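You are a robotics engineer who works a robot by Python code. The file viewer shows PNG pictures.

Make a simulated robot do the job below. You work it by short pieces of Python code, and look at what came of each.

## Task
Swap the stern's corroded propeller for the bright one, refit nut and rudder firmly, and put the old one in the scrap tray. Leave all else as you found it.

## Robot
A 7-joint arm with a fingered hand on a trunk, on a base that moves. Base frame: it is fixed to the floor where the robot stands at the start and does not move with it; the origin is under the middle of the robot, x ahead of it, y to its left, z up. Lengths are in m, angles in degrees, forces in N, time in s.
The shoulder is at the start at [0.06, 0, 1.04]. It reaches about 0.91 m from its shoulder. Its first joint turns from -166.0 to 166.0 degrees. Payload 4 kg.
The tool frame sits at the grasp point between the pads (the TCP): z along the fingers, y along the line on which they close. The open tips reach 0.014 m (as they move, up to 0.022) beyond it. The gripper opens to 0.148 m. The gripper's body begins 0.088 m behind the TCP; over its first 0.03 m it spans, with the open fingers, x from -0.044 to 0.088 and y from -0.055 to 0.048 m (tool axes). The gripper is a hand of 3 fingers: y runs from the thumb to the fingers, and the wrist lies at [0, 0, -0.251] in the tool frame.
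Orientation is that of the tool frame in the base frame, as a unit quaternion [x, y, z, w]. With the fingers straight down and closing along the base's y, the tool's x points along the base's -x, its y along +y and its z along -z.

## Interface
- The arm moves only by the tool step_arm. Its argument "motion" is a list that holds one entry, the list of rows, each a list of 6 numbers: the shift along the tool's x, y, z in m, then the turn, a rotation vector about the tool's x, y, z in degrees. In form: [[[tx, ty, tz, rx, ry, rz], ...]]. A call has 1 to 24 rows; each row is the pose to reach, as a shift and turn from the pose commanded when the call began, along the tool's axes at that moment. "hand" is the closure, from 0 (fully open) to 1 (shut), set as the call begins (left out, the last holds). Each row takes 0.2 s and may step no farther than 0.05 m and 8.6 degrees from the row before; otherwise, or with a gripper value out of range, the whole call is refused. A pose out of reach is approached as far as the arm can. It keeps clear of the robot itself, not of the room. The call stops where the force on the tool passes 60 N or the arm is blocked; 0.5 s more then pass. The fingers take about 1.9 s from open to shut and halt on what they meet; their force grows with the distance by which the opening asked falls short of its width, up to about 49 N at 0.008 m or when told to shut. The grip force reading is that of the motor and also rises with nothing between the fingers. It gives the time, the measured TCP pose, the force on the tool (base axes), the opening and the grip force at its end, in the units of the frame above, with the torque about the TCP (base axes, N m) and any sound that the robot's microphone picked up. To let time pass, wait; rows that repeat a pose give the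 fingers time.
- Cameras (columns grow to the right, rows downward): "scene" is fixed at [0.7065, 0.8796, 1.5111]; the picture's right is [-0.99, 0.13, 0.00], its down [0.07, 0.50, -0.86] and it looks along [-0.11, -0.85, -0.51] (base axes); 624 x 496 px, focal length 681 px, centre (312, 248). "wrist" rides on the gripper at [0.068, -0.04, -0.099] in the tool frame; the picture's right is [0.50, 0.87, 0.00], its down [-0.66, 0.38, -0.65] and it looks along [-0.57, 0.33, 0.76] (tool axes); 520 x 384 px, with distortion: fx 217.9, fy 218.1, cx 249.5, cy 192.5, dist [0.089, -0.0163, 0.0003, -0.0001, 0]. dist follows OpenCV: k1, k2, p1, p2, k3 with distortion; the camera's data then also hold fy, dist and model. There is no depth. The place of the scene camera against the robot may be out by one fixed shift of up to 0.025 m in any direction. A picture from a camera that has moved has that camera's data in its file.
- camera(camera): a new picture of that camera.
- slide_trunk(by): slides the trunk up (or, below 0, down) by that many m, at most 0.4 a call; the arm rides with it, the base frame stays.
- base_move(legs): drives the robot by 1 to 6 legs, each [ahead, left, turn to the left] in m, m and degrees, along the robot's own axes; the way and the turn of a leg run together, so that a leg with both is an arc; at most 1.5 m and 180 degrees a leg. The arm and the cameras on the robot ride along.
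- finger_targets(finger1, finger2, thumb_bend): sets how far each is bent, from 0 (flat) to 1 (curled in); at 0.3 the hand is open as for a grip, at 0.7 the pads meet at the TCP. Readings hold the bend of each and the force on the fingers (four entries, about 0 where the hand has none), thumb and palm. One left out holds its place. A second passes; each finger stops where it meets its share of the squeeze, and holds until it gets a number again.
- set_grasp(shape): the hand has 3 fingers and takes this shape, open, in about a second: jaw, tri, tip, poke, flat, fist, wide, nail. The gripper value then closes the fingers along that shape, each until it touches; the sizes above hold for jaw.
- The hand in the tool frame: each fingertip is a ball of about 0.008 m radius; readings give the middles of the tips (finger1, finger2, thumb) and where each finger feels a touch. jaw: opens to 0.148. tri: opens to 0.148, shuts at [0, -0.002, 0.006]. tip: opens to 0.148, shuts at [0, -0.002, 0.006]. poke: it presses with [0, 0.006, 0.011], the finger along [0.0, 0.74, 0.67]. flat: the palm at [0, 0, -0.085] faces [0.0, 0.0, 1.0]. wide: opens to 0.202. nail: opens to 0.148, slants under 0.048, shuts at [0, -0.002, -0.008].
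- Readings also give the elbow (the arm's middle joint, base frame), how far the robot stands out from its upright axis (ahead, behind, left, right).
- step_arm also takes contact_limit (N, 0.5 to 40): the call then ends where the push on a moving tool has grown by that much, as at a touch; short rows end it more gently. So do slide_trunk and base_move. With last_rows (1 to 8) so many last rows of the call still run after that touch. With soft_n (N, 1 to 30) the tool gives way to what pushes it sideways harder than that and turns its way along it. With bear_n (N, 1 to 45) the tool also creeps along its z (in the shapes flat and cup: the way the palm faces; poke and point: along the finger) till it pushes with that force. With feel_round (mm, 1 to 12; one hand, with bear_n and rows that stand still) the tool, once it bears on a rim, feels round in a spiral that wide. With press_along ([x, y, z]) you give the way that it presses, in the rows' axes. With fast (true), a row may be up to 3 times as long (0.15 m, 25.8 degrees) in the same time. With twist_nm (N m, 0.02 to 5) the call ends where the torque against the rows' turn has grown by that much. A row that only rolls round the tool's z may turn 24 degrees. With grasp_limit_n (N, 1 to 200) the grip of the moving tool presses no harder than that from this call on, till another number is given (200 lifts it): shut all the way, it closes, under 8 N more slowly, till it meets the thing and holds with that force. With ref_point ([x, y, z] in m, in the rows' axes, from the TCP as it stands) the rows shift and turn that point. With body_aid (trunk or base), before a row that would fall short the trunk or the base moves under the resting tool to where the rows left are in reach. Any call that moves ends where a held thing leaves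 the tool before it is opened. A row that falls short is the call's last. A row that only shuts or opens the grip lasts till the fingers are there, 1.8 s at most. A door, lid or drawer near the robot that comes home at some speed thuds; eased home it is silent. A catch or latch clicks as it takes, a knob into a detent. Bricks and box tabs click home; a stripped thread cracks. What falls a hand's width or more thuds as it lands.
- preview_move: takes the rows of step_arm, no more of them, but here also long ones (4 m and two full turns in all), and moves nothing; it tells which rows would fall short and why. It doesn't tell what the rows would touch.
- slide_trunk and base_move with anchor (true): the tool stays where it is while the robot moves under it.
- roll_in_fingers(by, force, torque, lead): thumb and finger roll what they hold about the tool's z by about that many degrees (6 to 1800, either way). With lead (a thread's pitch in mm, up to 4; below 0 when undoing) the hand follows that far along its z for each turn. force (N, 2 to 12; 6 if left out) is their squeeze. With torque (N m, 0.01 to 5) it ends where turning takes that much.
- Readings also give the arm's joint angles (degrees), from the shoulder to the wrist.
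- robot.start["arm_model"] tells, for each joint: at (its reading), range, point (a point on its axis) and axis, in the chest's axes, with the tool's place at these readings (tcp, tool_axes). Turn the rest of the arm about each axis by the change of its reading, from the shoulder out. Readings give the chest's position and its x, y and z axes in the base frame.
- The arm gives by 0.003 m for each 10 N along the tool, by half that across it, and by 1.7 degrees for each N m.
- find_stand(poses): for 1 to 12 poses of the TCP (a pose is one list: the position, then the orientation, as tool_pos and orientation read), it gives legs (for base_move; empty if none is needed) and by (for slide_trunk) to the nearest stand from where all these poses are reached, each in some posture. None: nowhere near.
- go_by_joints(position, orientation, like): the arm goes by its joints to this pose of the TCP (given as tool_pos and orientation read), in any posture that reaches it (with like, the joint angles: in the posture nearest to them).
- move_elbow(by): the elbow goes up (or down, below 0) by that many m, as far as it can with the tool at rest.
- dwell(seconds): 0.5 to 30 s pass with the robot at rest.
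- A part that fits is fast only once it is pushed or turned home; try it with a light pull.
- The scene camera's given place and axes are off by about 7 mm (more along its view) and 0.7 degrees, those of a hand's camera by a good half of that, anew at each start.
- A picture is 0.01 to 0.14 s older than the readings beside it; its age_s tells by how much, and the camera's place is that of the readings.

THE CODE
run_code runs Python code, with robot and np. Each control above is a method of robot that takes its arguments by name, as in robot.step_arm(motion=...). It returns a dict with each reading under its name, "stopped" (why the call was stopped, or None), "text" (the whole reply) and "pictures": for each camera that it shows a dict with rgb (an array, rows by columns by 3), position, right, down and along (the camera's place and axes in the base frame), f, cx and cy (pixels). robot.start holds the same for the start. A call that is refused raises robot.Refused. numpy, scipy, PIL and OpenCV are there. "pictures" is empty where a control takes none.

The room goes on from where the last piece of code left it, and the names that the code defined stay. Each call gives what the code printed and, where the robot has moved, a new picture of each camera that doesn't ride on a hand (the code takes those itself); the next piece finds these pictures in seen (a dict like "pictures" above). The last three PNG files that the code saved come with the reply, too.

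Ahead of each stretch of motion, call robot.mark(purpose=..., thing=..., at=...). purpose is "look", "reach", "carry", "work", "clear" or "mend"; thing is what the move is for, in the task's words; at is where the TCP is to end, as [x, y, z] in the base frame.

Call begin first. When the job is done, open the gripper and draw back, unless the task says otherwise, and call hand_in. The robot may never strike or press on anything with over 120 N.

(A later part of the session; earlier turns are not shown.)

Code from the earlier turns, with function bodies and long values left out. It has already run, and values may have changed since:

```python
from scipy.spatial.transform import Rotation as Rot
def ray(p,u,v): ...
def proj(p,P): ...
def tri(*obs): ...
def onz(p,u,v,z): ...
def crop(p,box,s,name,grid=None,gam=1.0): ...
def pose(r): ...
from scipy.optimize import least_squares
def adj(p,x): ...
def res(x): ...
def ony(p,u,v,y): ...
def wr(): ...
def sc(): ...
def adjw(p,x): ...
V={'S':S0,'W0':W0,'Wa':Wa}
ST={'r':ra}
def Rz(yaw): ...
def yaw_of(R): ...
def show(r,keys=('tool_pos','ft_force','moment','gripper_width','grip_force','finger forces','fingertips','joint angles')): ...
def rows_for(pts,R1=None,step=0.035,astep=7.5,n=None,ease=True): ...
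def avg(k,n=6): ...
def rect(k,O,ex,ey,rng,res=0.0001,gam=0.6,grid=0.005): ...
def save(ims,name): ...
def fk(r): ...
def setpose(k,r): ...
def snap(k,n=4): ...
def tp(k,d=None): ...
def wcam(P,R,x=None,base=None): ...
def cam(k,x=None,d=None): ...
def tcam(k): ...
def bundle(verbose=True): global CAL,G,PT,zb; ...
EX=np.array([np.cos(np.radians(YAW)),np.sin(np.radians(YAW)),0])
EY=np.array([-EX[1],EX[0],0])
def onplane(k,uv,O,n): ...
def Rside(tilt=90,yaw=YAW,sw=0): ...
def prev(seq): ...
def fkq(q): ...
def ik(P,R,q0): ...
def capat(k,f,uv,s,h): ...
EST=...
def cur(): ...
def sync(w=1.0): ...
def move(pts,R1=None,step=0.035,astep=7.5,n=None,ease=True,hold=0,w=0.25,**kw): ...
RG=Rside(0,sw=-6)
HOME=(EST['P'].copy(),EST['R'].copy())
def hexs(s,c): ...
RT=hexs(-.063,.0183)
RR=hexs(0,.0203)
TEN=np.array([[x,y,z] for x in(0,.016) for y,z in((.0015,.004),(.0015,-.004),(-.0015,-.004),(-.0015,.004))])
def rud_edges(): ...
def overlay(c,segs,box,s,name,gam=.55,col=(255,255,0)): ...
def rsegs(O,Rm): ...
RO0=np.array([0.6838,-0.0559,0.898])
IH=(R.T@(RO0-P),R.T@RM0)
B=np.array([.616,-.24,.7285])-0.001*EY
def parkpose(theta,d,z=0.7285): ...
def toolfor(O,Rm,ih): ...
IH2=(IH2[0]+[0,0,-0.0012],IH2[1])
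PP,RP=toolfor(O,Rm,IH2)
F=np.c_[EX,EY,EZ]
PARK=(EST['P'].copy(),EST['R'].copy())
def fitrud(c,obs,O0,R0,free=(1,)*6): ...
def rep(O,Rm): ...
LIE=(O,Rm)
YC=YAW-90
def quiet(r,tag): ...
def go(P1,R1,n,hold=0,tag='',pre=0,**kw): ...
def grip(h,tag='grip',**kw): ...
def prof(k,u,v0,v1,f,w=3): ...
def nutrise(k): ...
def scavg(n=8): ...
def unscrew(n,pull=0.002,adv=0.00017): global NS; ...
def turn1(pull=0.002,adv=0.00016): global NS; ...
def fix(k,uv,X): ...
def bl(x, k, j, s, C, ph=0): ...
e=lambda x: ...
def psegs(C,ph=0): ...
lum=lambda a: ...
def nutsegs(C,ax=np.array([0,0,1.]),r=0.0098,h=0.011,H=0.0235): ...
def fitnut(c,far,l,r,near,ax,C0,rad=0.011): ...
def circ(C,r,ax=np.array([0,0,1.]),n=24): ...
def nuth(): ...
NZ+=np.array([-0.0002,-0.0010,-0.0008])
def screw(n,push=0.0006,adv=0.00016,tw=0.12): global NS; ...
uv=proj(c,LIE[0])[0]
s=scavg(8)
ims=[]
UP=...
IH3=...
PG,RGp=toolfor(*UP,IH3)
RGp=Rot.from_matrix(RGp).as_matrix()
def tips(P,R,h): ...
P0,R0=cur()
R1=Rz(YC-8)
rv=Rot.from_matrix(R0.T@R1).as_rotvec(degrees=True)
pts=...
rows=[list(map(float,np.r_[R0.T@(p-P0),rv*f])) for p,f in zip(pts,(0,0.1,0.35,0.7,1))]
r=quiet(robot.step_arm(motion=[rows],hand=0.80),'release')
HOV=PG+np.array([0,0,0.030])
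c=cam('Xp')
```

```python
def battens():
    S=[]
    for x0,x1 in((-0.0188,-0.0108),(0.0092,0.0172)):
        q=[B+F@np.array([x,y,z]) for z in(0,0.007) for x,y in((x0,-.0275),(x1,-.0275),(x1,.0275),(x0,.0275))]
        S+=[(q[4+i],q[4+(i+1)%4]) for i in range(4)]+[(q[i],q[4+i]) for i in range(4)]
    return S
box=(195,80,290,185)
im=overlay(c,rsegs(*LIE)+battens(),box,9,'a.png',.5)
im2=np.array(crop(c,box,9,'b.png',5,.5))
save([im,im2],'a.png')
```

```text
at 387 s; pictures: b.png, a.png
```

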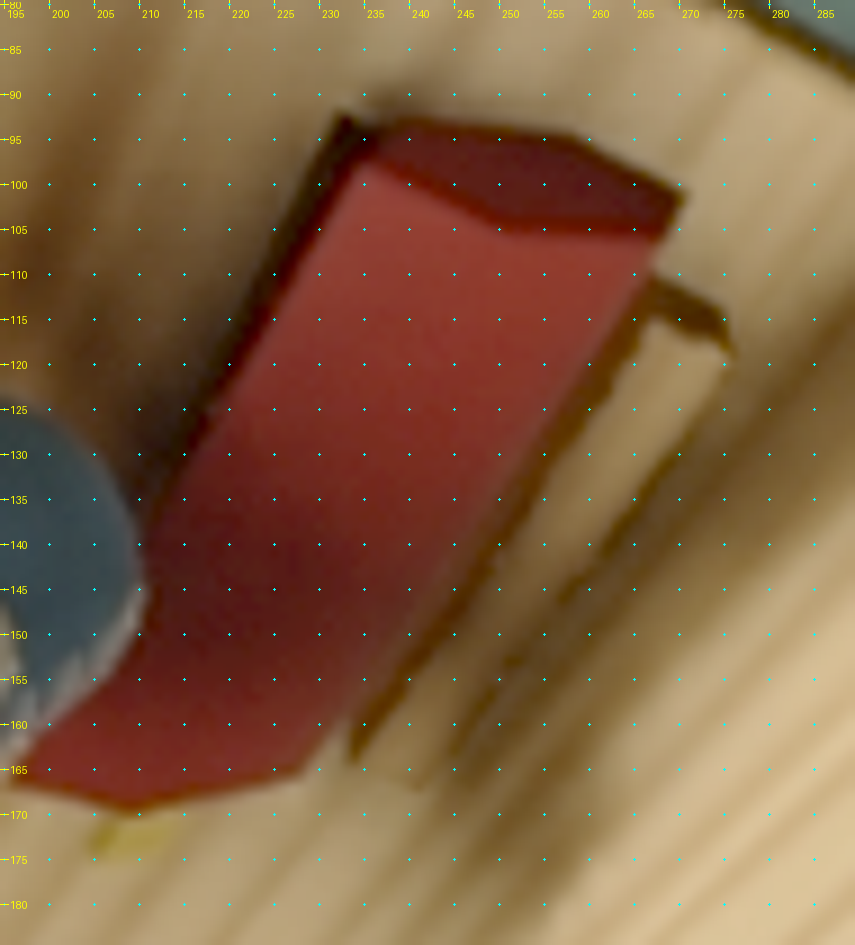

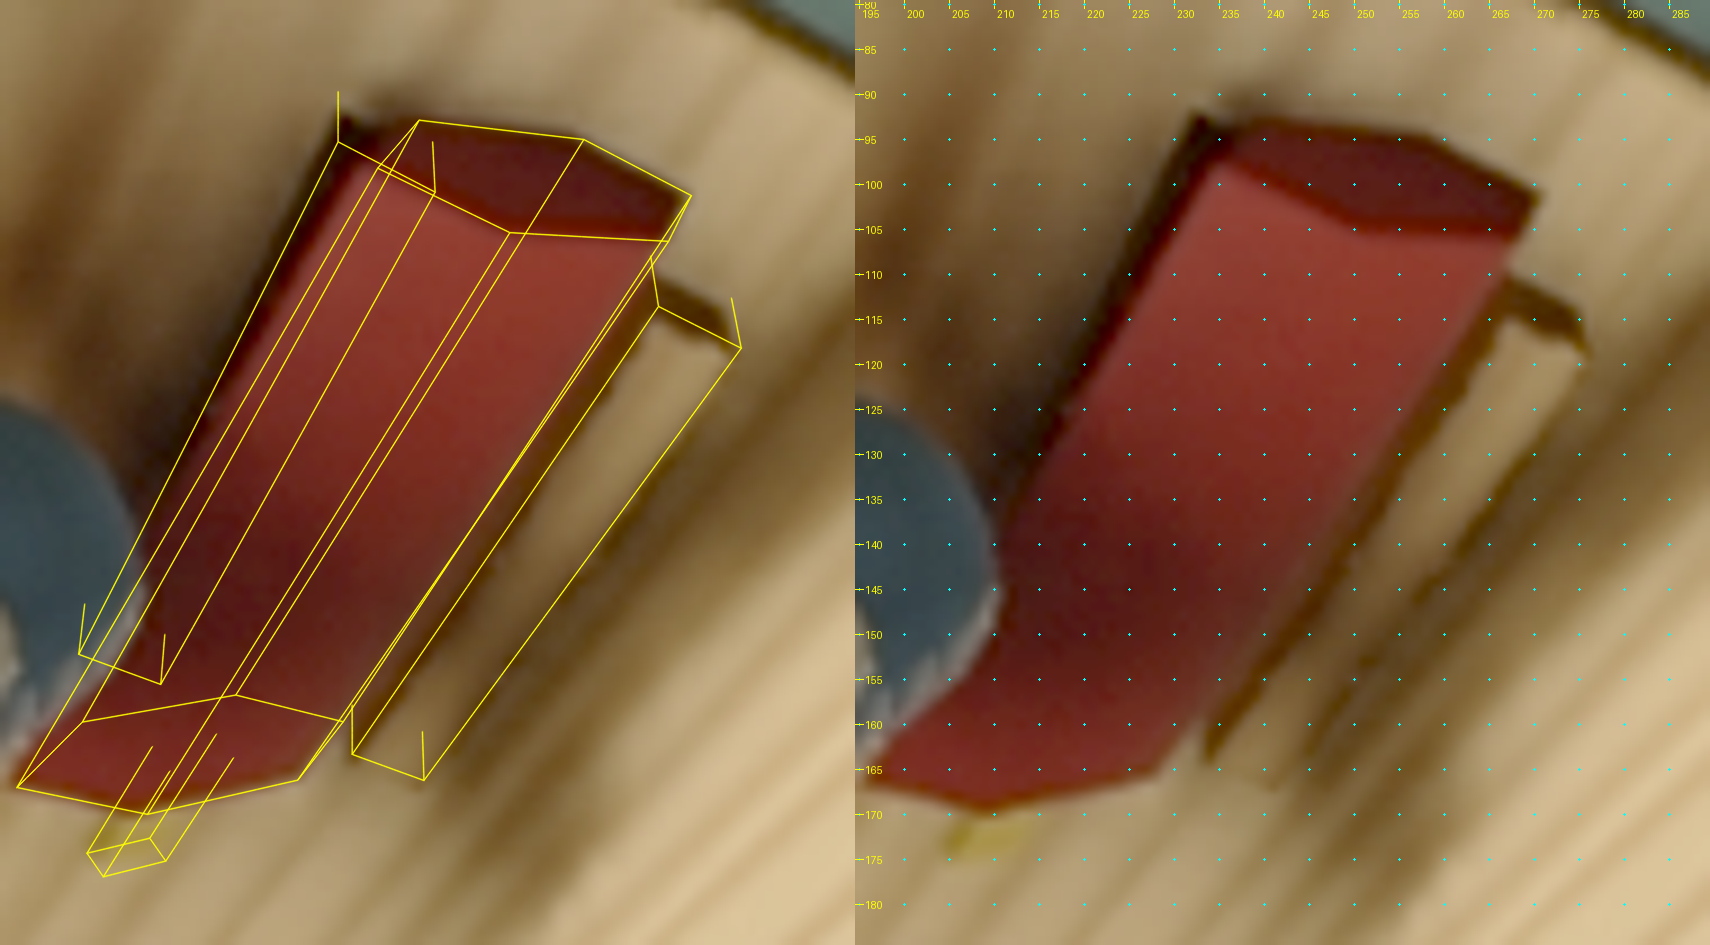

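```python
obs=[('T',0,(233.7,97.0)),('T',1,(250.3,104.8)),('T',2,(268.3,106.2)),('T',3,(270.8,101)),('T',4,(258.2,94.5)),('T',5,(240.3,92.5)),('R',0,(195.5,166.3)),('R',1,(209.5,169.8)),('R',2,(228,165.5))]
def model(s):
    L,ct,cb,cr,t,f=s
    def hx(x,a,b): return np.array([[x,0,a],[x,t,f],[x,t,-f],[x,0,-b],[x,-t,-f],[x,-t,f]])
    return hx(-L,ct,cb),hx(0,cr,cr)
s0=np.array([.063,.0195,.0195,.020,.0055,.0095])
def ee(x):
    O=LIE[0]+x[:3];Rm=Rot.from_rotvec(x[3:6]).as_matrix()@LIE[1];T_,R_=model(s0+x[6:])
    X=np.array([(T_ if a=='T' else R_)[i] for a,i,_ in obs]);uv=np.array([o[2] for o in obs])
    W=O+X@Rm.T
    feet=[(O+Rm@T_[3])[2]-0.7285,(O+Rm@R_[3])[2]-0.7285]
    return np.r_[(proj(c,W)-uv).ravel()/.4,np.array(feet)/.0004,x[6:]/.002]
f=least_squares(ee,np.zeros(12),x_scale=[.001]*3+[.02]*3+[.001]*6)
print(f.fun.round(1));print((s0+f.x[6:])*1000)
O=LIE[0]+f.x[:3];Rm=Rot.from_rotvec(f.x[3:6]).as_matrix()@LIE[1];T_,R_=model(s0+f.x[6:])
for nm,X in(('tip foot',T_[3]),('tip ucrease',T_[5]),('tip top',T_[0]),('root foot',R_[3]),('root top',R_[0])): print(nm,((O+Rm@X-B)@F*1000).round(1))
print('lean',np.degrees(np.arctan2(-Rm[:,2]@EX,Rm[2,2])))
for z in (0.006,0.007):
    print([((onz(c,*uv,0.7285+z)-B)@F*1000).round(1).tolist() for uv in [(266.8,114.5),(276,119),(233.5,164.5),(241,167.3)]])
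print([((onz(c,*uv,0.7285)-B)@F*1000).round(1).tolist() for uv in [(266.7,109.8),(275,114.3),(232.3,91.8)]])
for k in ('Wo','Wl','Wm'): print(k, ST.get(k))
save([overlay(tcam('Wm'),rsegs(*IH),(200,110,300,235),7,'b.png',.45),np.array(crop(V['Wm'],(200,110,300,235),7,'b.png',5,.45))],'a.png')
```

```text
[-0.1  0.9 -0.4  0.3  0.2 -0.3 -0.3 -0.2  1.7  0.1 -0.9 -0.8 -0.3  0.   1.6 -0.8 -1.6  0.6 -0.6  0.6 -0.3  0.2 -0.7  0.3  0.   0.1]
[62.42290053 19.80622585 18.16563748 20.51325845  5.58063029  9.67964039]
tip foot [ 8.9 33.1 -0.2]
tip ucrease [-16.5  34.2  12.3]
tip top [-21.1  34.7  22.9]
root foot [  9.  -29.3   0.2]
root top [-23.4 -27.7  25.3]
lean 52.32591585153793
[[9.5, 26.1, 6.0], [17.5, 26.2, 6.0], [10.2, -29.8, 6.0], [17.9, -29.9, 6.0]]
[[9.1, 26.6, 7.0], [17.0, 26.6, 7.0], [9.8, -28.9, 7.0], [17.5, -29.0, 7.0]]
[[10.0, 26.2, 0.0], [17.5, 26.1, 0.0], [-18.0, 26.3, 0.0]]
Wo None
Wl None
Wm None
at 387 s; pictures: b.png, a.png
```

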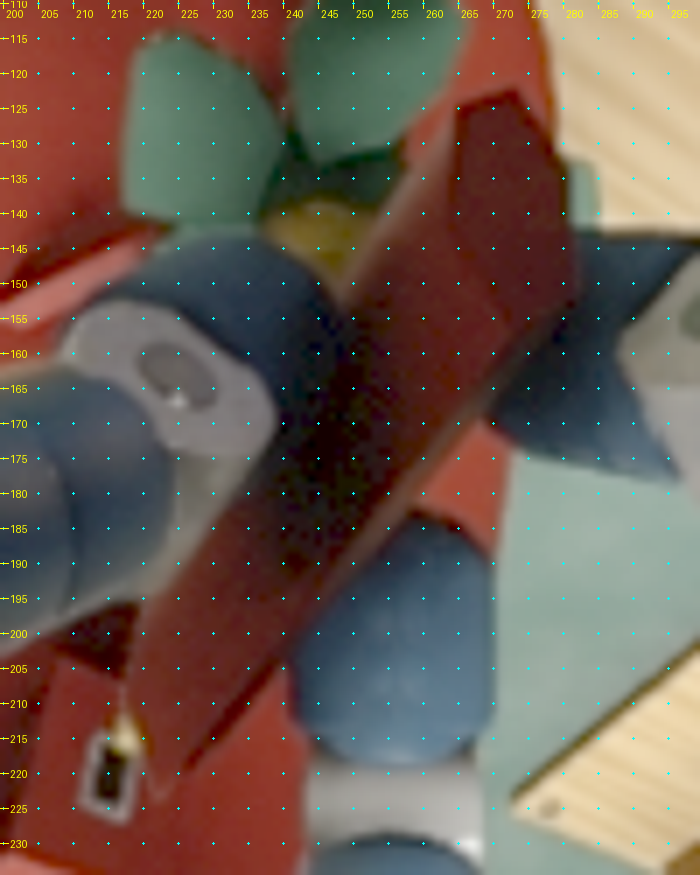

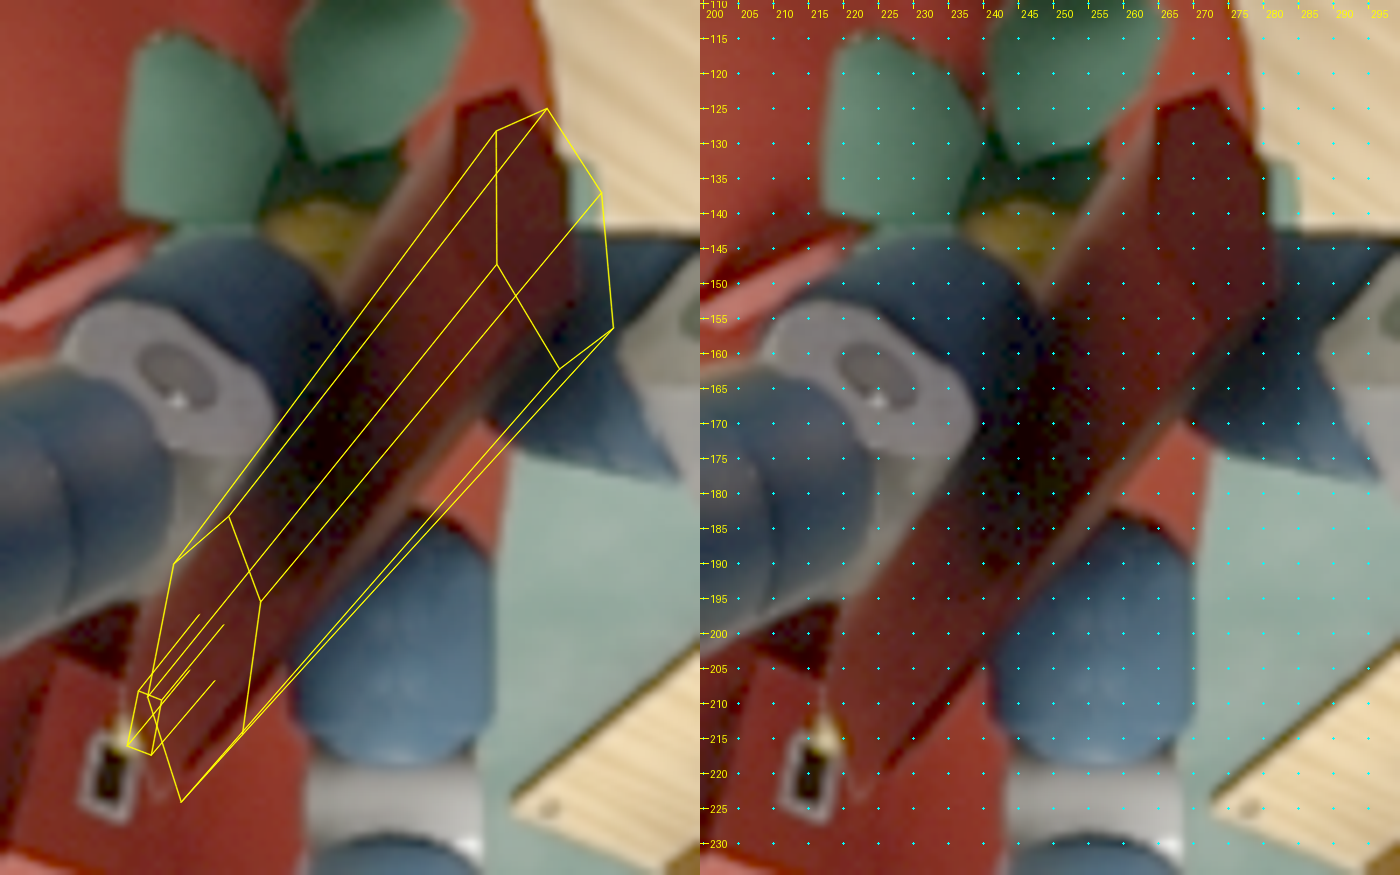

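```python
PG1=PG+0.001*EX+0.0005*EY
LOW=PG1-0.002*EX-[0,0,0.003]
print(tips(LOW,RGp,0.55).tolist())
move([LOW],RGp,n=5,hold=1,contact_limit=2.5)
snap('Xq');c=cam('Xq');print(tips(*tp('Xq'),0.55).tolist())
box=(185,100,320,230)
im=overlay(c,rsegs(*LIE)+battens(),box,6,'a.png',.5)
im2=np.array(crop(c,box,6,'b.png',5,.5))
save([im,im2],'a.png')
```

```text
[[27.3, 46.1, 18.2], [26.0, -24.8, 27.9], [-34.7, 10.7, 14.4]]
t 389.0 stopped: None yaw -87.57 z-axis [ 0.143  -0.1328 -0.9808]
  tool_pos [0.6207, -0.229, 0.7534]; ft_force [-0.4, 0.5, 0.0]; moment [0.03, 0.02, -0.03]; gripper_width 0.0657; grip_force 0.1; finger forces [0.0, 0.0, 0.1, 0.1, 0.0, 0.0]; fingertips [[0.0359, 0.0217, 0.006], [-0.0363, 0.0215, 0.0056], [0.0, -0.0413, 0.0059]]; joint angles [6.7, 32.7, -8.8, 133.4, -8.2, 4.4, -7.8]
  >> joints allow a turn about the tool's z of: [260.0, -230.0]
  meas-target mm [-0.2  0.3 -0.7]
[[27.6, 46.9, 17.7], [25.8, -24.0, 27.6], [-34.7, 11.8, 14.0]]
at 389 s; pictures: scene, b.png, a.png
```

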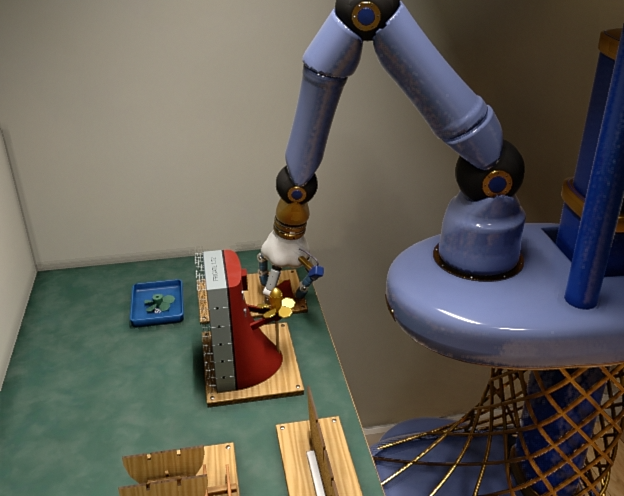

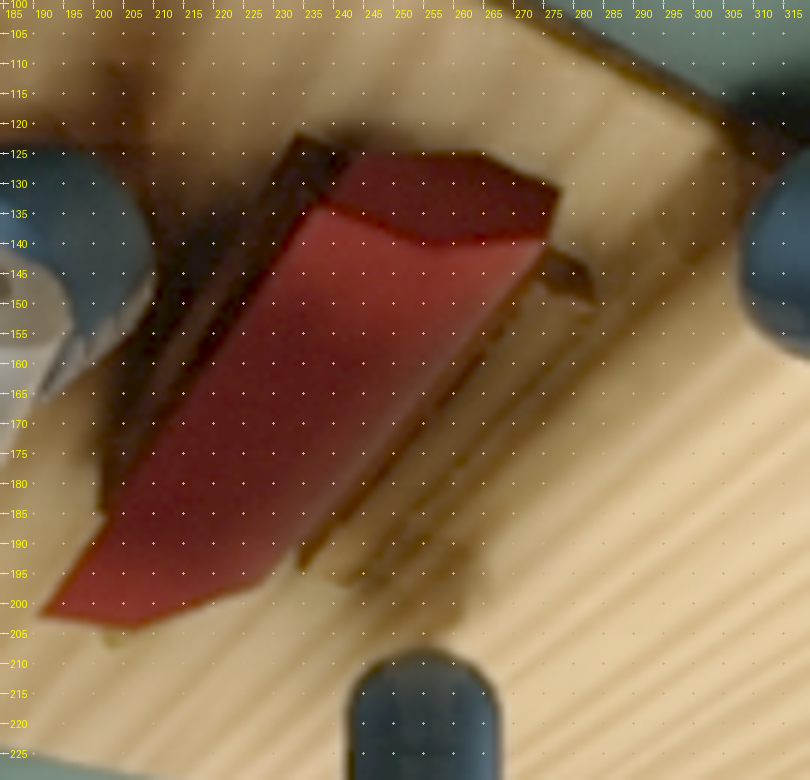

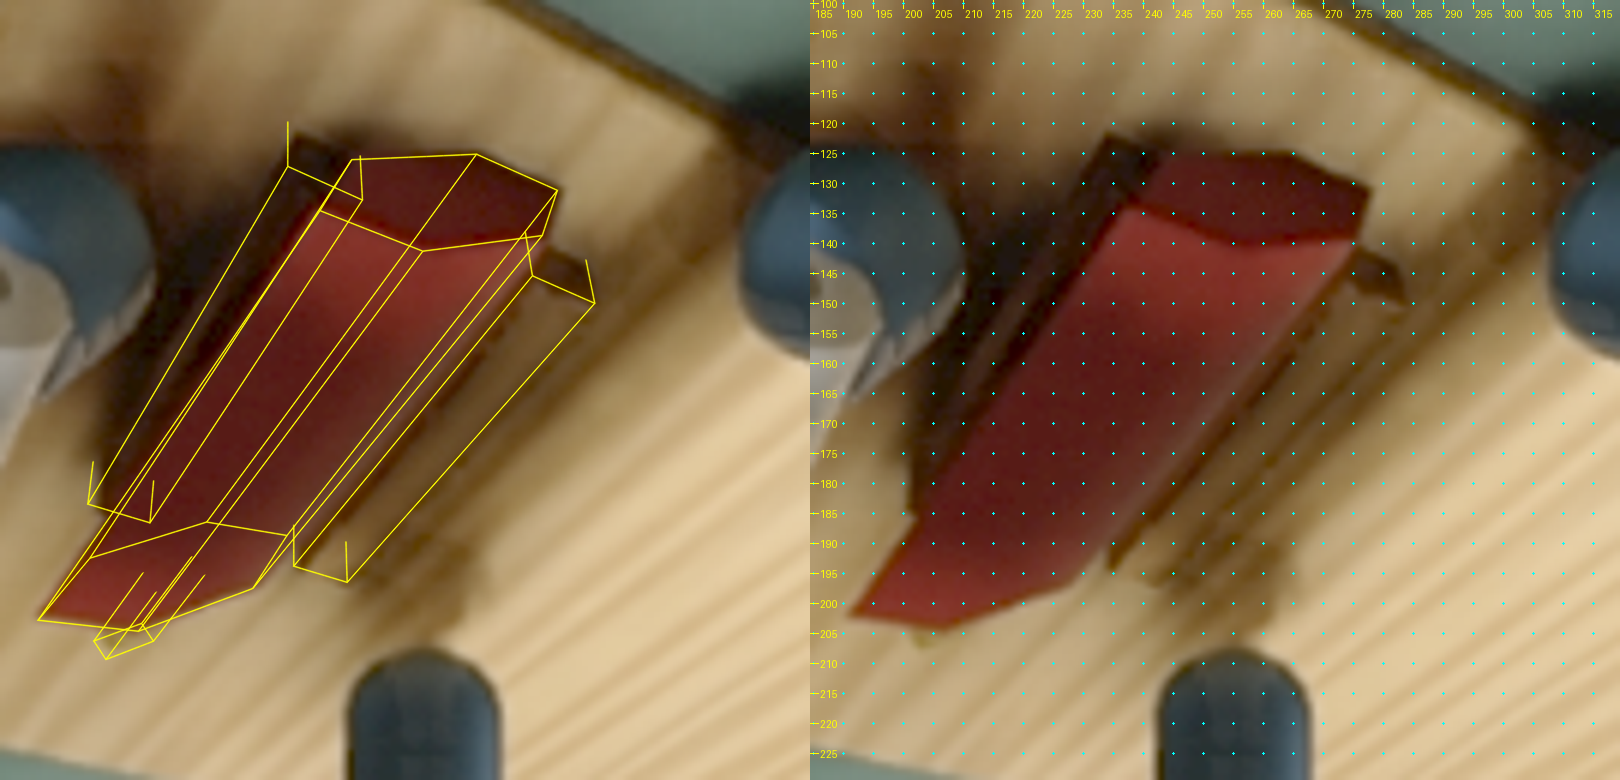

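```python
robot.mark(purpose='reach',thing='rudder',at=list(PG1))
PG1=PG1-0.0008*EY
P0,R0=cur();d=R0.T@(PG1-P0);rv=Rot.from_matrix(R0.T@RGp).as_rotvec(degrees=True)
rows=[list(map(float,np.r_[d,rv]*f)) for f in (0.1,0.4,0.7,1,1)]
r=quiet(robot.step_arm(motion=[rows],hand=0.81,grasp_limit_n=6),'tip up');EST['P']=PG1.copy();EST['R']=RGp
print(r['text'])
snap('Xr');c=cam('Xr');print(tips(*tp('Xr'),0.81).tolist())
box=(185,100,320,230)
UP=parkpose(8,0.017)
im=overlay(c,rsegs(*UP)+battens(),box,6,'a.png',.5)
im2=np.array(crop(c,box,6,'b.png',5,.5))
save([im,im2],'a.png')
```

```text
tip up t 391.1 yaw -0.3 pos [0.6223, -0.2295, 0.7566] F [0.7, 0.7, -0.4] M [-0.04, 0.03, 0.0] w 0.0275 ff [0.0, 0.1, 0.1] c [-0.  -0.3  6.1] []
time_s: 391.1
tool_pos: [0.6223, -0.2295, 0.7566]
orientation: [0.692, 0.715, 0.002, 0.098]
ft_force: [0.7, 0.7, -0.4]
moment: [-0.04, 0.03, 0.0]
gripper_width: 0.0275
grip_force: 0.1
shape: tip
bend: [0.62, 0.62, 0.63]
finger forces: [0.0, 0.1, 0.0, 0.0, 0.1, 0.0]
fingertips: [[0.019, 0.0108, 0.0059], [-0.0187, 0.0109, 0.0062], [-0.0003, -0.0227, 0.0062]]
joint angles: [6.9, 32.3, -8.7, 133.1, -8.2, 5.1, -7.9]
elbow: [0.4798, -0.1413, 1.3031]
joints allow a turn about the tool's z of: [260.0, -230.0]
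trunk travel left (down, up): [-0.474, 0.116]
robot x, y, heading: [0.2124, -0.1139, -0.1]
stands out: [0.449, 0.35, 0.318, 0.32]
chest position: [0.2092, -0.1114, 1.0387]
chest axes: [[1.0, -0.0034, -0.0001], [0.0034, 1.0, 0.0], [0.0001, 0.0, 1.0]]
[[18.6, 29.7, 21.6], [17.6, -8.2, 26.9], [-14.7, 10.9, 19.7]]
at 391 s; pictures: scene, b.png, a.png
```

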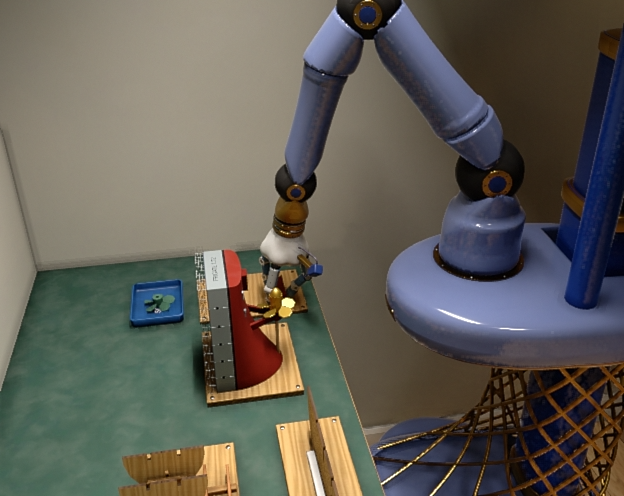

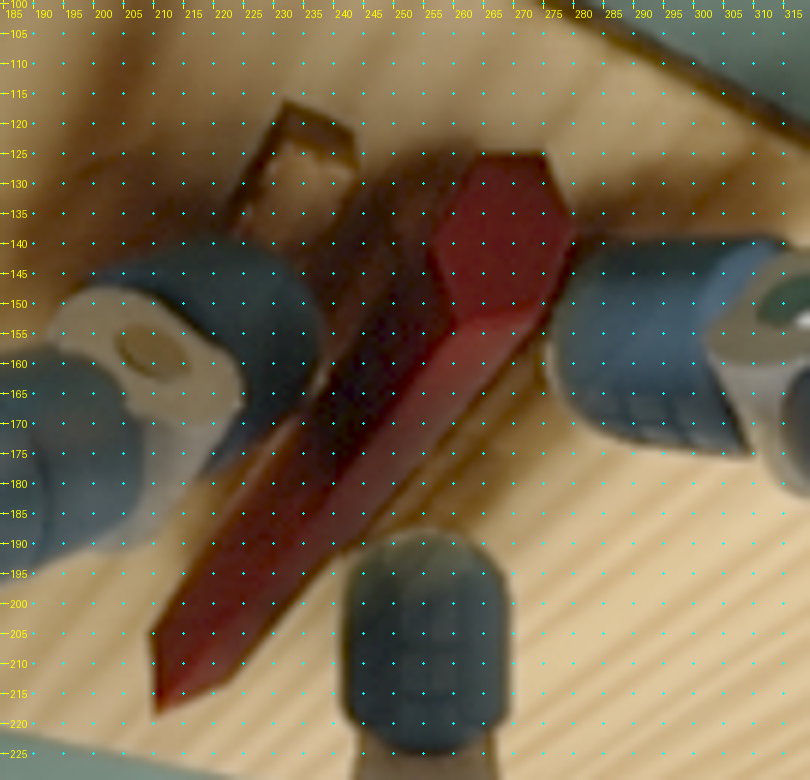

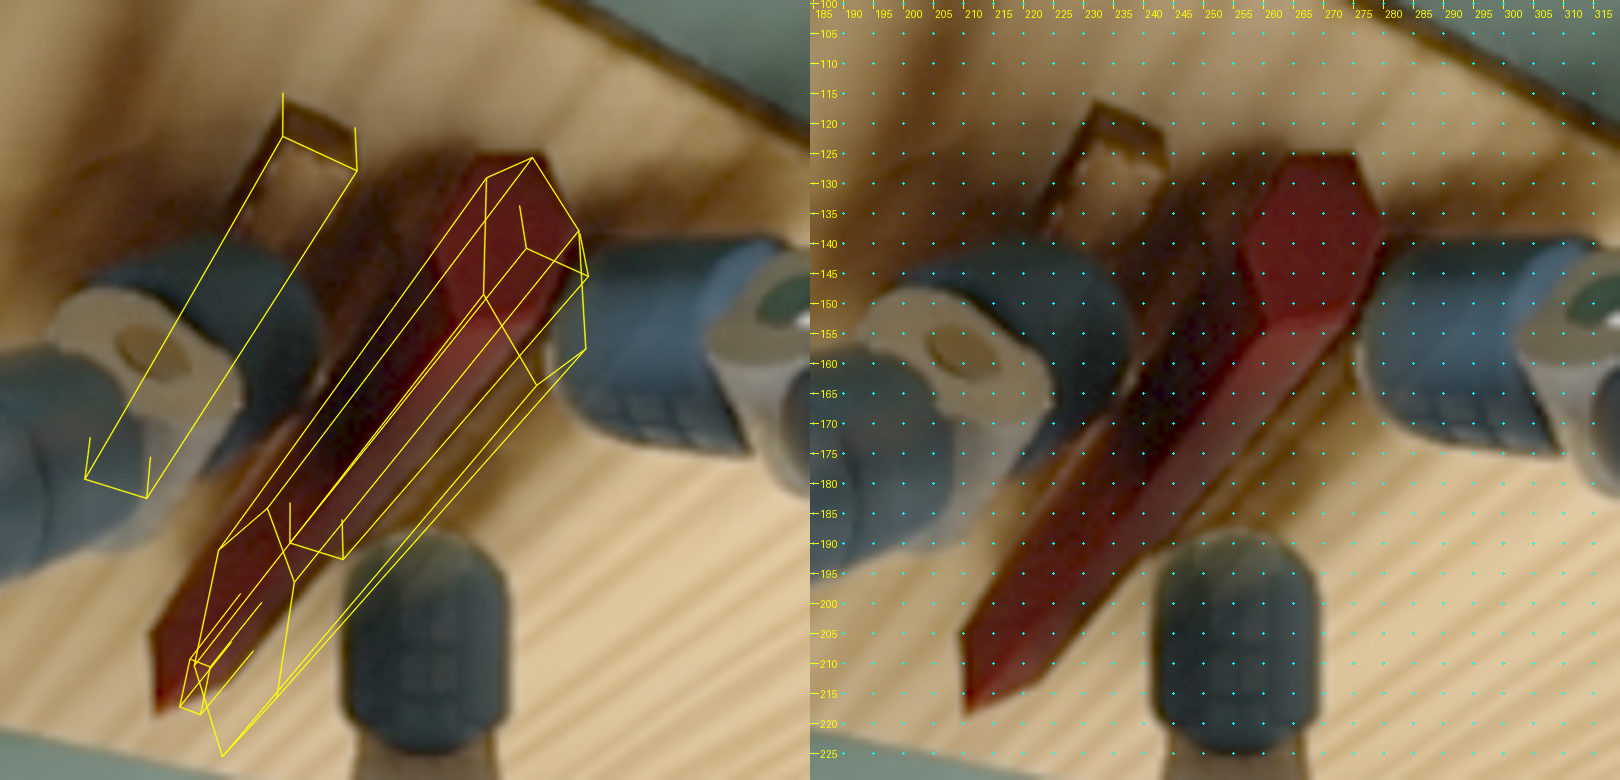

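```python
OB={'Xp':obs,
'Xq':[('T',0,(236.8,133.2)),('T',1,(255.3,140.8)),('T',2,(275.2,139)),('T',3,(278,131)),('T',4,(264.5,124.6)),('T',5,(243.5,124.8)),('R',0,(190.5,202)),('R',1,(207,204.5)),('R',2,(227.5,196.8))],
'Xr':[('T',3,(275,125)),('T',4,(263.5,124.8)),('T',5,(256.3,140)),('T',0,(260.7,153)),('T',1,(275,150.5)),('T',2,(280.2,137)),('R',0,(210.5,218.7)),('R',1,(222.5,213)),('R',5,(209.3,204.5))]}
INIT={'Xp':LIE,'Xq':LIE,'Xr':parkpose(22,0.019)}
def model(s):
    L,ct,cr,t,f,tr,fr=s
    def hx(x,a,t,f): return np.array([[x,0,a],[x,t,f],[x,t,-f],[x,0,-a],[x,-t,-f],[x,-t,f]])
    return hx(-L,ct,t,f),hx(0,cr,tr,fr)
s0=np.array([.063,.019,.020,.0055,.0095,.0055,.0095])
ks=list(OB)
def ee(x):
    T_,R_=model(s0+x[:7]);out=[x[:7]/.002]
    for j,k in enumerate(ks):
        y=x[7+6*j:13+6*j];O=INIT[k][0]+y[:3];Rm=Rot.from_rotvec(y[3:]).as_matrix()@INIT[k][1]
        X=np.array([(T_ if a=='T' else R_)[i] for a,i,_ in OB[k]]);uv=np.array([o[2] for o in OB[k]])
        out+=[(proj(cam(k),O+X@Rm.T)-uv).ravel()/.4,np.array([(O+Rm@T_[3])[2]-0.7285,(O+Rm@R_[3])[2]-0.7285])/.0006]
    return np.concatenate(out)
f=least_squares(ee,np.zeros(7+18),x_scale=[.001]*7+([.001]*3+[.02]*3)*3)
print(f.fun.round(1));SH=s0+f.x[:7];print(SH*1000);T_,R_=model(SH)
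FP={}
for j,k in enumerate(ks):
    y=f.x[7+6*j:13+6*j];O=INIT[k][0]+y[:3];Rm=Rot.from_rotvec(y[3:]).as_matrix()@INIT[k][1];FP[k]=(O,Rm)
    print(k,[(nm,((O+Rm@X-B)@F*1000).round(1).tolist()) for nm,X in(('tip foot',T_[3]),('tip top',T_[0]),('root foot',R_[3]),('root top',R_[0]))],'lean',np.degrees(np.arctan2(-Rm[:,2]@EX,Rm[2,2])).round(1))
P,R=tp('Xr');O,Rm=FP['Xr']
print('balls in rudder frame',((P+np.array(ST['r']['fingertips'])@R.T-O)@Rm*1000).round(1))
print('in hand',R.T@(O-P),(R.T@Rm).round(3))
print([((onz(c,*uv,0.7285+.006)-B)@F*1000).round(1).tolist() for uv in [(231.5,122),(244.3,127.5)]],[((onz(c,*uv,0.7285)-B)@F*1000).round(1).tolist() for uv in [(232,116),(243.3,121.3)]])
```

```text
[-0.  -0.3  0.2  0.1 -0.2  0.   0.3  1.5  0.8 -0.6  0.5 -1.2  0.1  0.8  0.1  0.2 -0.4 -0.9 -1.3  0.  -0.2  0.1 -0.5  0.1  0.9 -0.1  0.2  0.6  0.5  0.1  0.  -0.1 -0.5  1.   0.1 -1.3 -0.2 -0.4  0.1
  0.2 -0.5 -0.6 -0.6  0.5  0.8 -0.2  0.4 -0.1 -0.4  1.6  0.7  0.3 -3.5  1.3  1.3 -2.5  2.1 -1.  -0.6 -0.5  0.4  0.4 -0.1  0.6  0.3 -0.4  0.1]
[62.93645061 18.40114561 20.35284919  5.7230281   9.09729958  5.50866282 10.17153263]
Xp [('tip foot', [9.1, 33.3, -0.1]), ('tip top', [-20.5, 34.2, 21.7]), ('root foot', [9.7, -29.7, 0.1]), ('root top', [-23.1, -28.6, 24.2])] lean 53.7
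Xq [('tip foot', [9.8, 33.7, -0.1]), ('tip top', [-19.8, 34.9, 21.7]), ('root foot', [9.9, -29.3, 0.3]), ('root top', [-22.8, -28.0, 24.4])] lean 53.5
Xr [('tip foot', [7.8, 33.9, -0.3]), ('tip top', [-6.1, 35.2, 33.8]), ('root foot', [7.9, -29.1, 0.1]), ('root top', [-7.4, -27.7, 37.7])] lean 22.2
balls in rudder frame [[-57.9  17.9  -2.7]
 [-20.4  18.9   0.9]
 [-38.7 -14.2   7.2]]
in hand [-0.03842158 -0.00718371  0.01382151] [[-0.994 -0.026 -0.103]
 [ 0.     0.969 -0.245]
 [ 0.106 -0.244 -0.964]]
[[-18.6, 26.9, 6.0], [-10.4, 27.2, 6.0]] [[-18.3, 27.0, 0.0], [-10.8, 27.0, 0.0]]
at 391 s; pictures: none, as the robot has not moved
```

```python
RT,RR=T_,R_
PG2=PG1+0.0005*EX
r=go(PG2,RGp,2,hold=2,tag='pinch',hand=0.91,grasp_limit_n=6)
print(r['text'])
snap('Xs');c=cam('Xs')
box=(195,105,300,235)
im=overlay(tcam('Xs'),rsegs(*IH3),box,7,'a.png',.5)
im2=np.array(crop(c,box,7,'b.png',5,.5))
save([im,im2],'a.png')
```

```text
pinch t 392.6 yaw -0.4 pos [0.6229, -0.2289, 0.7582] F [-0.28, -0.11, 0.3] M [0.01, 0.07, -0.05] w 0.0168 ff [2.8, 2.6, 6.7] c [ 0.2 -0.6  4.7] []
time_s: 392.6
tool_pos: [0.6229, -0.2289, 0.7582]
orientation: [0.693, 0.715, 0.001, 0.098]
ft_force: [-1.8, 0.4, 0.6]
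mean force: [-0.28, -0.11, 0.3]
moment: [0.01, 0.07, -0.05]
gripper_width: 0.0168
grip_force: 5.8
shape: tip
bend: [0.68, 0.69, 0.65]
finger forces: [2.8, 2.6, 0.0, 0.0, 6.7, 0.0]
fingertips: [[0.01, 0.007, 0.0043], [-0.0092, 0.007, 0.004], [-0.0002, -0.0159, 0.0058]]
touch: [[0.0098, 0.001, 0.004], [-0.0109, 0.0007, 0.0043], [0.0003, -0.011, 0.0061]]
joint angles: [6.9, 32.3, -8.6, 132.8, -8.2, 5.4, -7.9]
elbow: [0.4798, -0.1413, 1.3031]
joints allow a turn about the tool's z of: [260.0, -230.0]
trunk travel left (down, up): [-0.474, 0.116]
robot x, y, heading: [0.2123, -0.1139, -0.1]
stands out: [0.45, 0.35, 0.318, 0.32]
chest position: [0.2091, -0.1113, 1.0387]
chest axes: [[1.0, -0.0034, 0.0001], [0.0034, 1.0, -0.0001], [-0.0001, 0.0001, 1.0]]
at 393 s; pictures: scene, b.png, a.png
```

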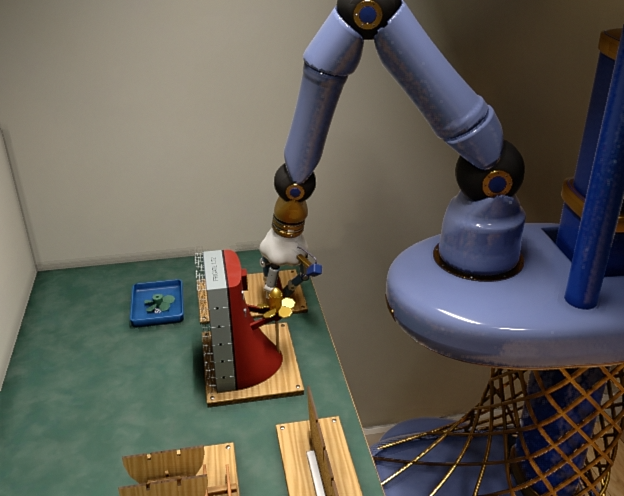

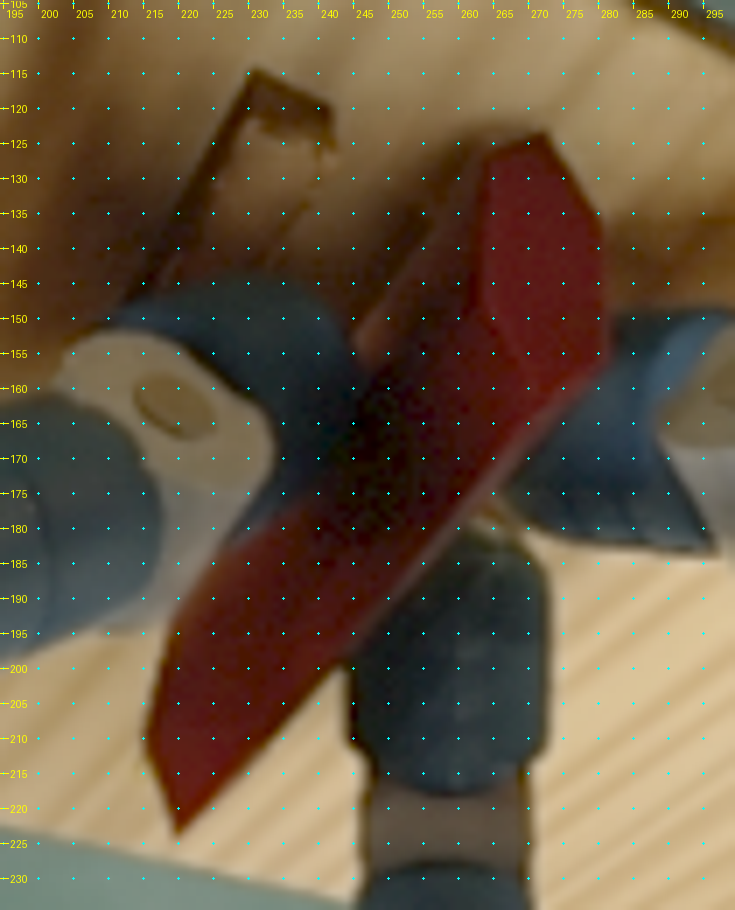

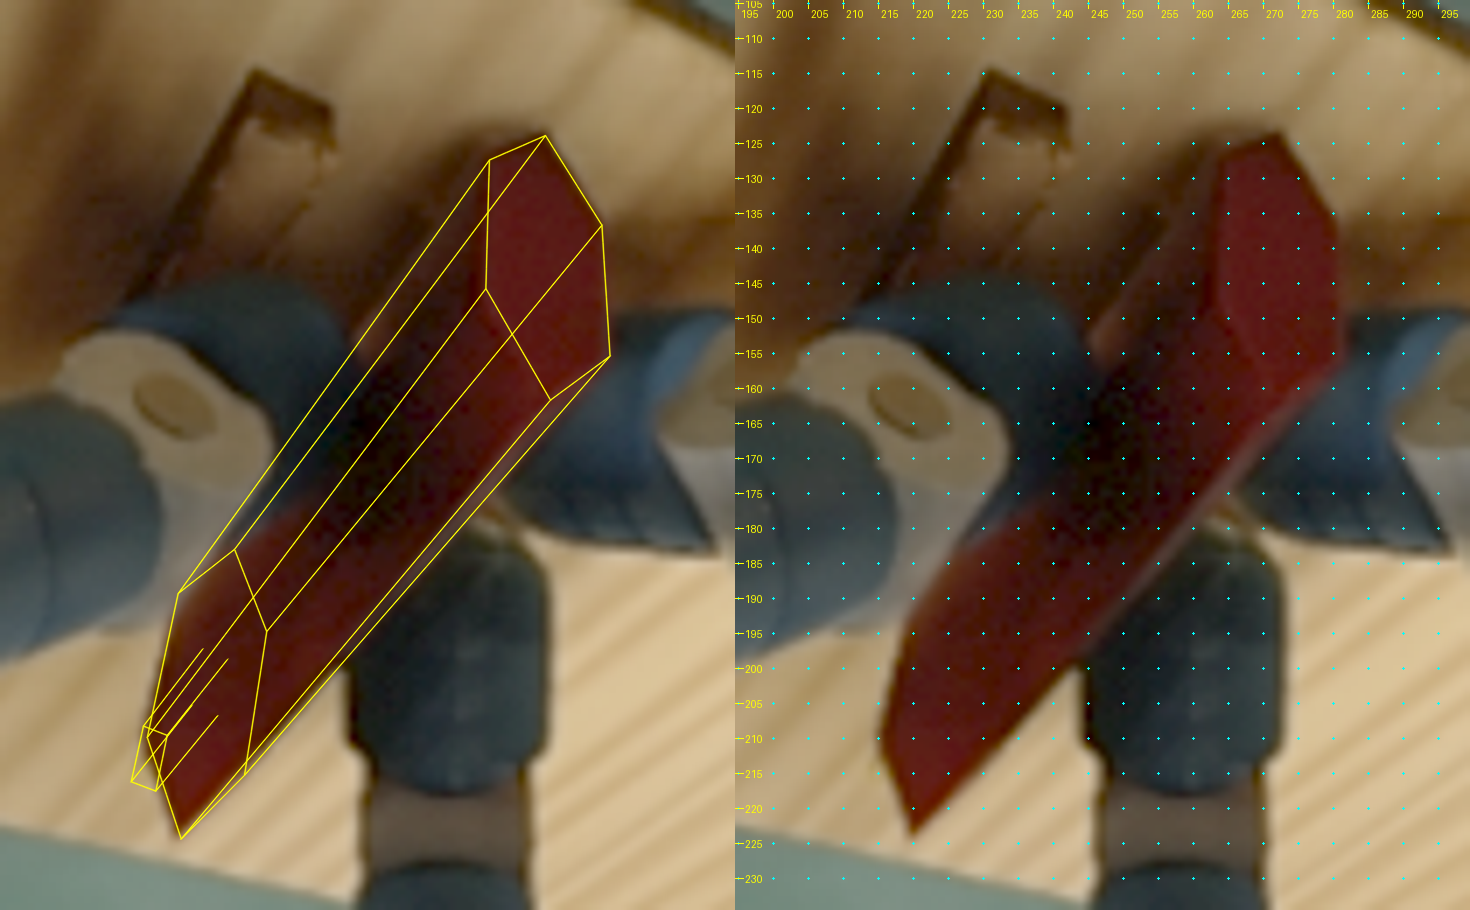

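```python
PG3=PG2-0.0025*EX
r=go(PG3,RGp,2,tag='ease',grasp_limit_n=30)
r=quiet(robot.finger_targets(finger1=0.665,finger2=0.665,thumb_bend=0.72),'firm')
print(r['text'])
snap('Xt');c=cam('Xt')
im=overlay(tcam('Xt'),rsegs(*IH3),box,7,'a.png',.5)
im2=np.array(crop(c,box,7,'b.png',5,.5))
save([im,im2],'a.png')
```

```text
ease t 393.5 yaw -0.3 pos [0.6202, -0.23, 0.756] F [-0.5, -0.3, 0.1] M [-0.03, 0.05, 0.01] w 0.0164 ff [0.0, 0.0, 19.2] c [ 0.1 -0.3  3.1] []
firm t 394.5 yaw -0.4 pos [0.6192, -0.2299, 0.7588] F [-3.01, 0.47, 2.88] M [0.01, 0.04, 0.01] w 0.0168 ff [6.8, 6.8, 14.7] c [-0.2  0.8  8.7] []
time_s: 394.5
tool_pos: [0.6192, -0.2299, 0.7588]
orientation: [0.693, 0.715, 0.001, 0.098]
ft_force: [-2.8, 0.2, 4.3]
mean force: [-3.01, 0.47, 2.88]
moment: [0.01, 0.04, 0.01]
gripper_width: 0.0168
grip_force: 14.0
shape: fingers
bend: [0.61, 0.61, 0.7]
finger forces: [6.8, 6.8, 0.0, 0.0, 14.7, 0.1]
fingertips: [[0.0226, 0.0089, 0.0082], [-0.023, 0.0078, 0.0073], [-0.0003, -0.0143, 0.0107]]
touch: [[0.022, 0.0028, 0.0111], [-0.0232, 0.0038, 0.011], [0.0, -0.0091, 0.0103]]
joint angles: [7.1, 31.8, -8.7, 133.4, -8.3, 5.3, -8.0]
elbow: [0.4765, -0.143, 1.3061]
trunk travel left (down, up): [-0.474, 0.116]
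robot x, y, heading: [0.2123, -0.1139, -0.1]
stands out: [0.446, 0.35, 0.318, 0.32]
chest position: [0.2088, -0.1113, 1.0387]
chest axes: [[1.0, -0.0033, 0.0003], [0.0033, 1.0, -0.0001], [-0.0003, 0.0001, 1.0]]
at 395 s; pictures: scene, b.png, a.png
```

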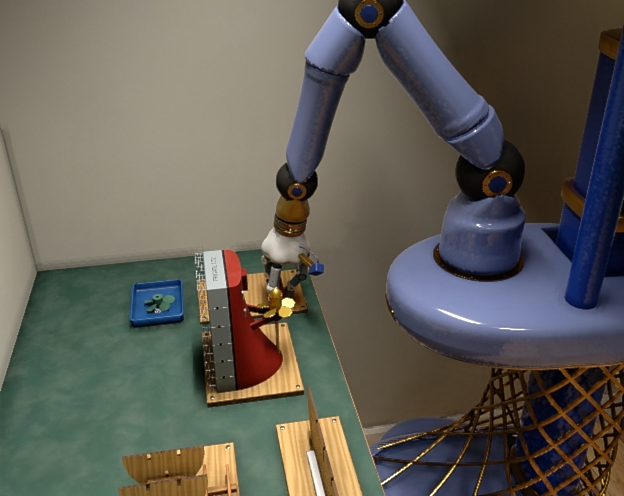

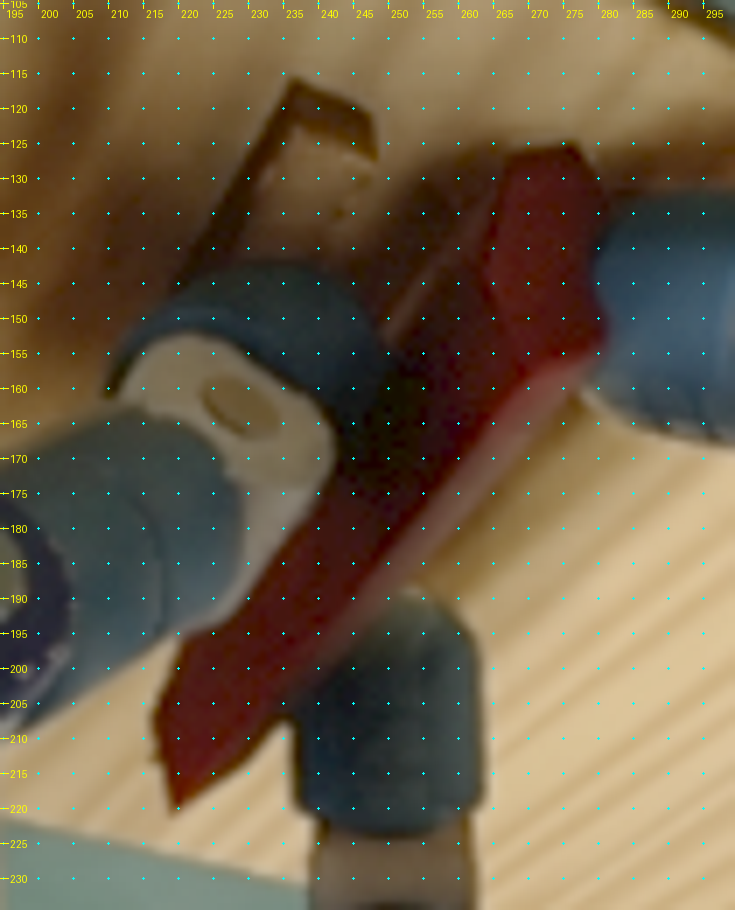

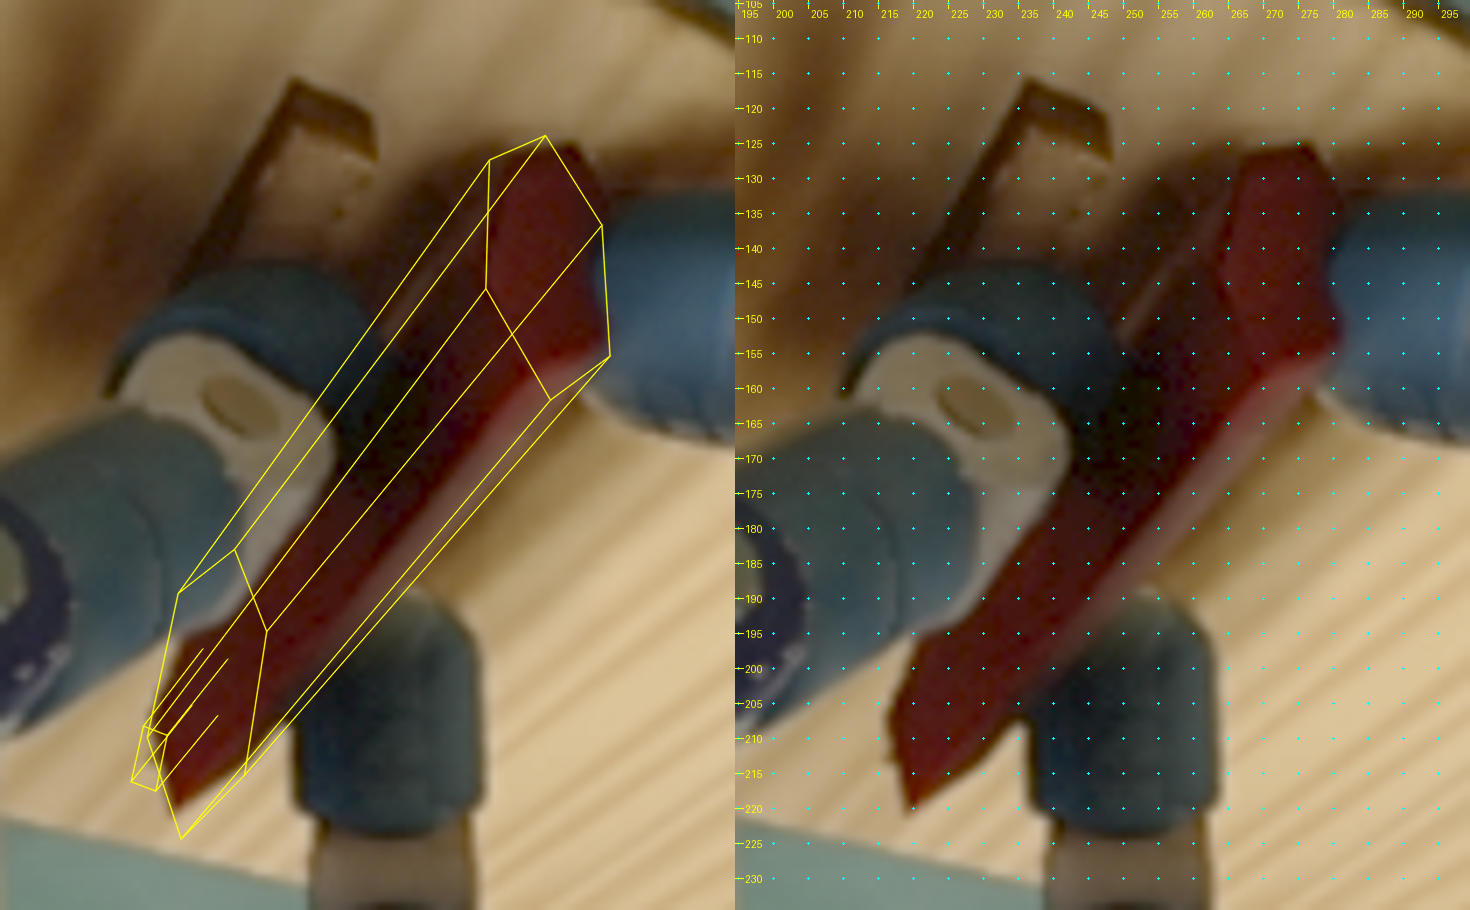

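```python
robot.mark(purpose='carry',thing='rudder',at=[0.620,-0.058,0.908])
r=go(PG3+[0,0,0.004]-0.001*EX,RGp,2,tag='lift')
print(r['fingertips'],r.get('touch'))
r=quiet(robot.finger_targets(finger1=0.69,finger2=0.69),'firm')
print(r['text'])
snap('Xu');c=cam('Xu')
im=overlay(tcam('Xu'),rsegs(*IH3),box,7,'a.png',.5)
im2=np.array(crop(c,box,7,'b.png',5,.5))
save([im,im2],'a.png')
```

```text
lift t 395.2 yaw -0.3 pos [0.6198, -0.2303, 0.7604] F [-0.9, -0.1, -0.3] M [0.03, 0.0, 0.03] w 0.0168 ff [7.2, 6.8, 14.2] c [-0.2  0.2  8.8] []
[[0.0227, 0.0071, 0.0084], [-0.023, 0.0078, 0.0073], [-0.0003, -0.0143, 0.0107]] [[0.022, 0.0029, 0.0108], [-0.0236, 0.003, 0.0104], [0.0, -0.0087, 0.0094]]
firm t 396.1 yaw -0.3 pos [0.6178, -0.2287, 0.7611] F [-3.28, -0.21, 1.8] M [-0.04, 0.08, 0.01] w 0.0128 ff [3.6, 3.6, 11.7] c [-0.2  5.1 10.7] []
time_s: 396.1
tool_pos: [0.6178, -0.2287, 0.7611]
orientation: [0.692, 0.716, 0.0, 0.097]
ft_force: [-4.8, 0.2, 4.0]
mean force: [-3.28, -0.21, 1.8]
moment: [-0.04, 0.08, 0.01]
gripper_width: 0.0128
grip_force: 8.8
shape: fingers
bend: [0.62, 0.62, 0.7]
finger forces: [3.6, 3.6, 0.1, 0.0, 11.7, 0.1]
fingertips: [[0.0151, 0.0125, 0.01], [-0.0159, 0.0136, 0.0101], [0.0002, -0.0107, 0.0119]]
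touch: [[0.0153, 0.0056, 0.0105], [-0.0155, 0.0065, 0.0104], [0.0002, -0.0061, 0.0132]]
joint angles: [7.0, 31.2, -8.8, 133.7, -8.4, 5.8, -8.0]
elbow: [0.4719, -0.1398, 1.3088]
trunk travel left (down, up): [-0.474, 0.116]
robot x, y, heading: [0.2123, -0.1139, -0.1]
stands out: [0.445, 0.35, 0.318, 0.32]
chest position: [0.2087, -0.1108, 1.0397]
chest axes: [[1.0, -0.0034, 0.0005], [0.0034, 1.0, -0.0001], [-0.0005, 0.0001, 1.0]]
at 396 s; pictures: scene, b.png, a.png
```

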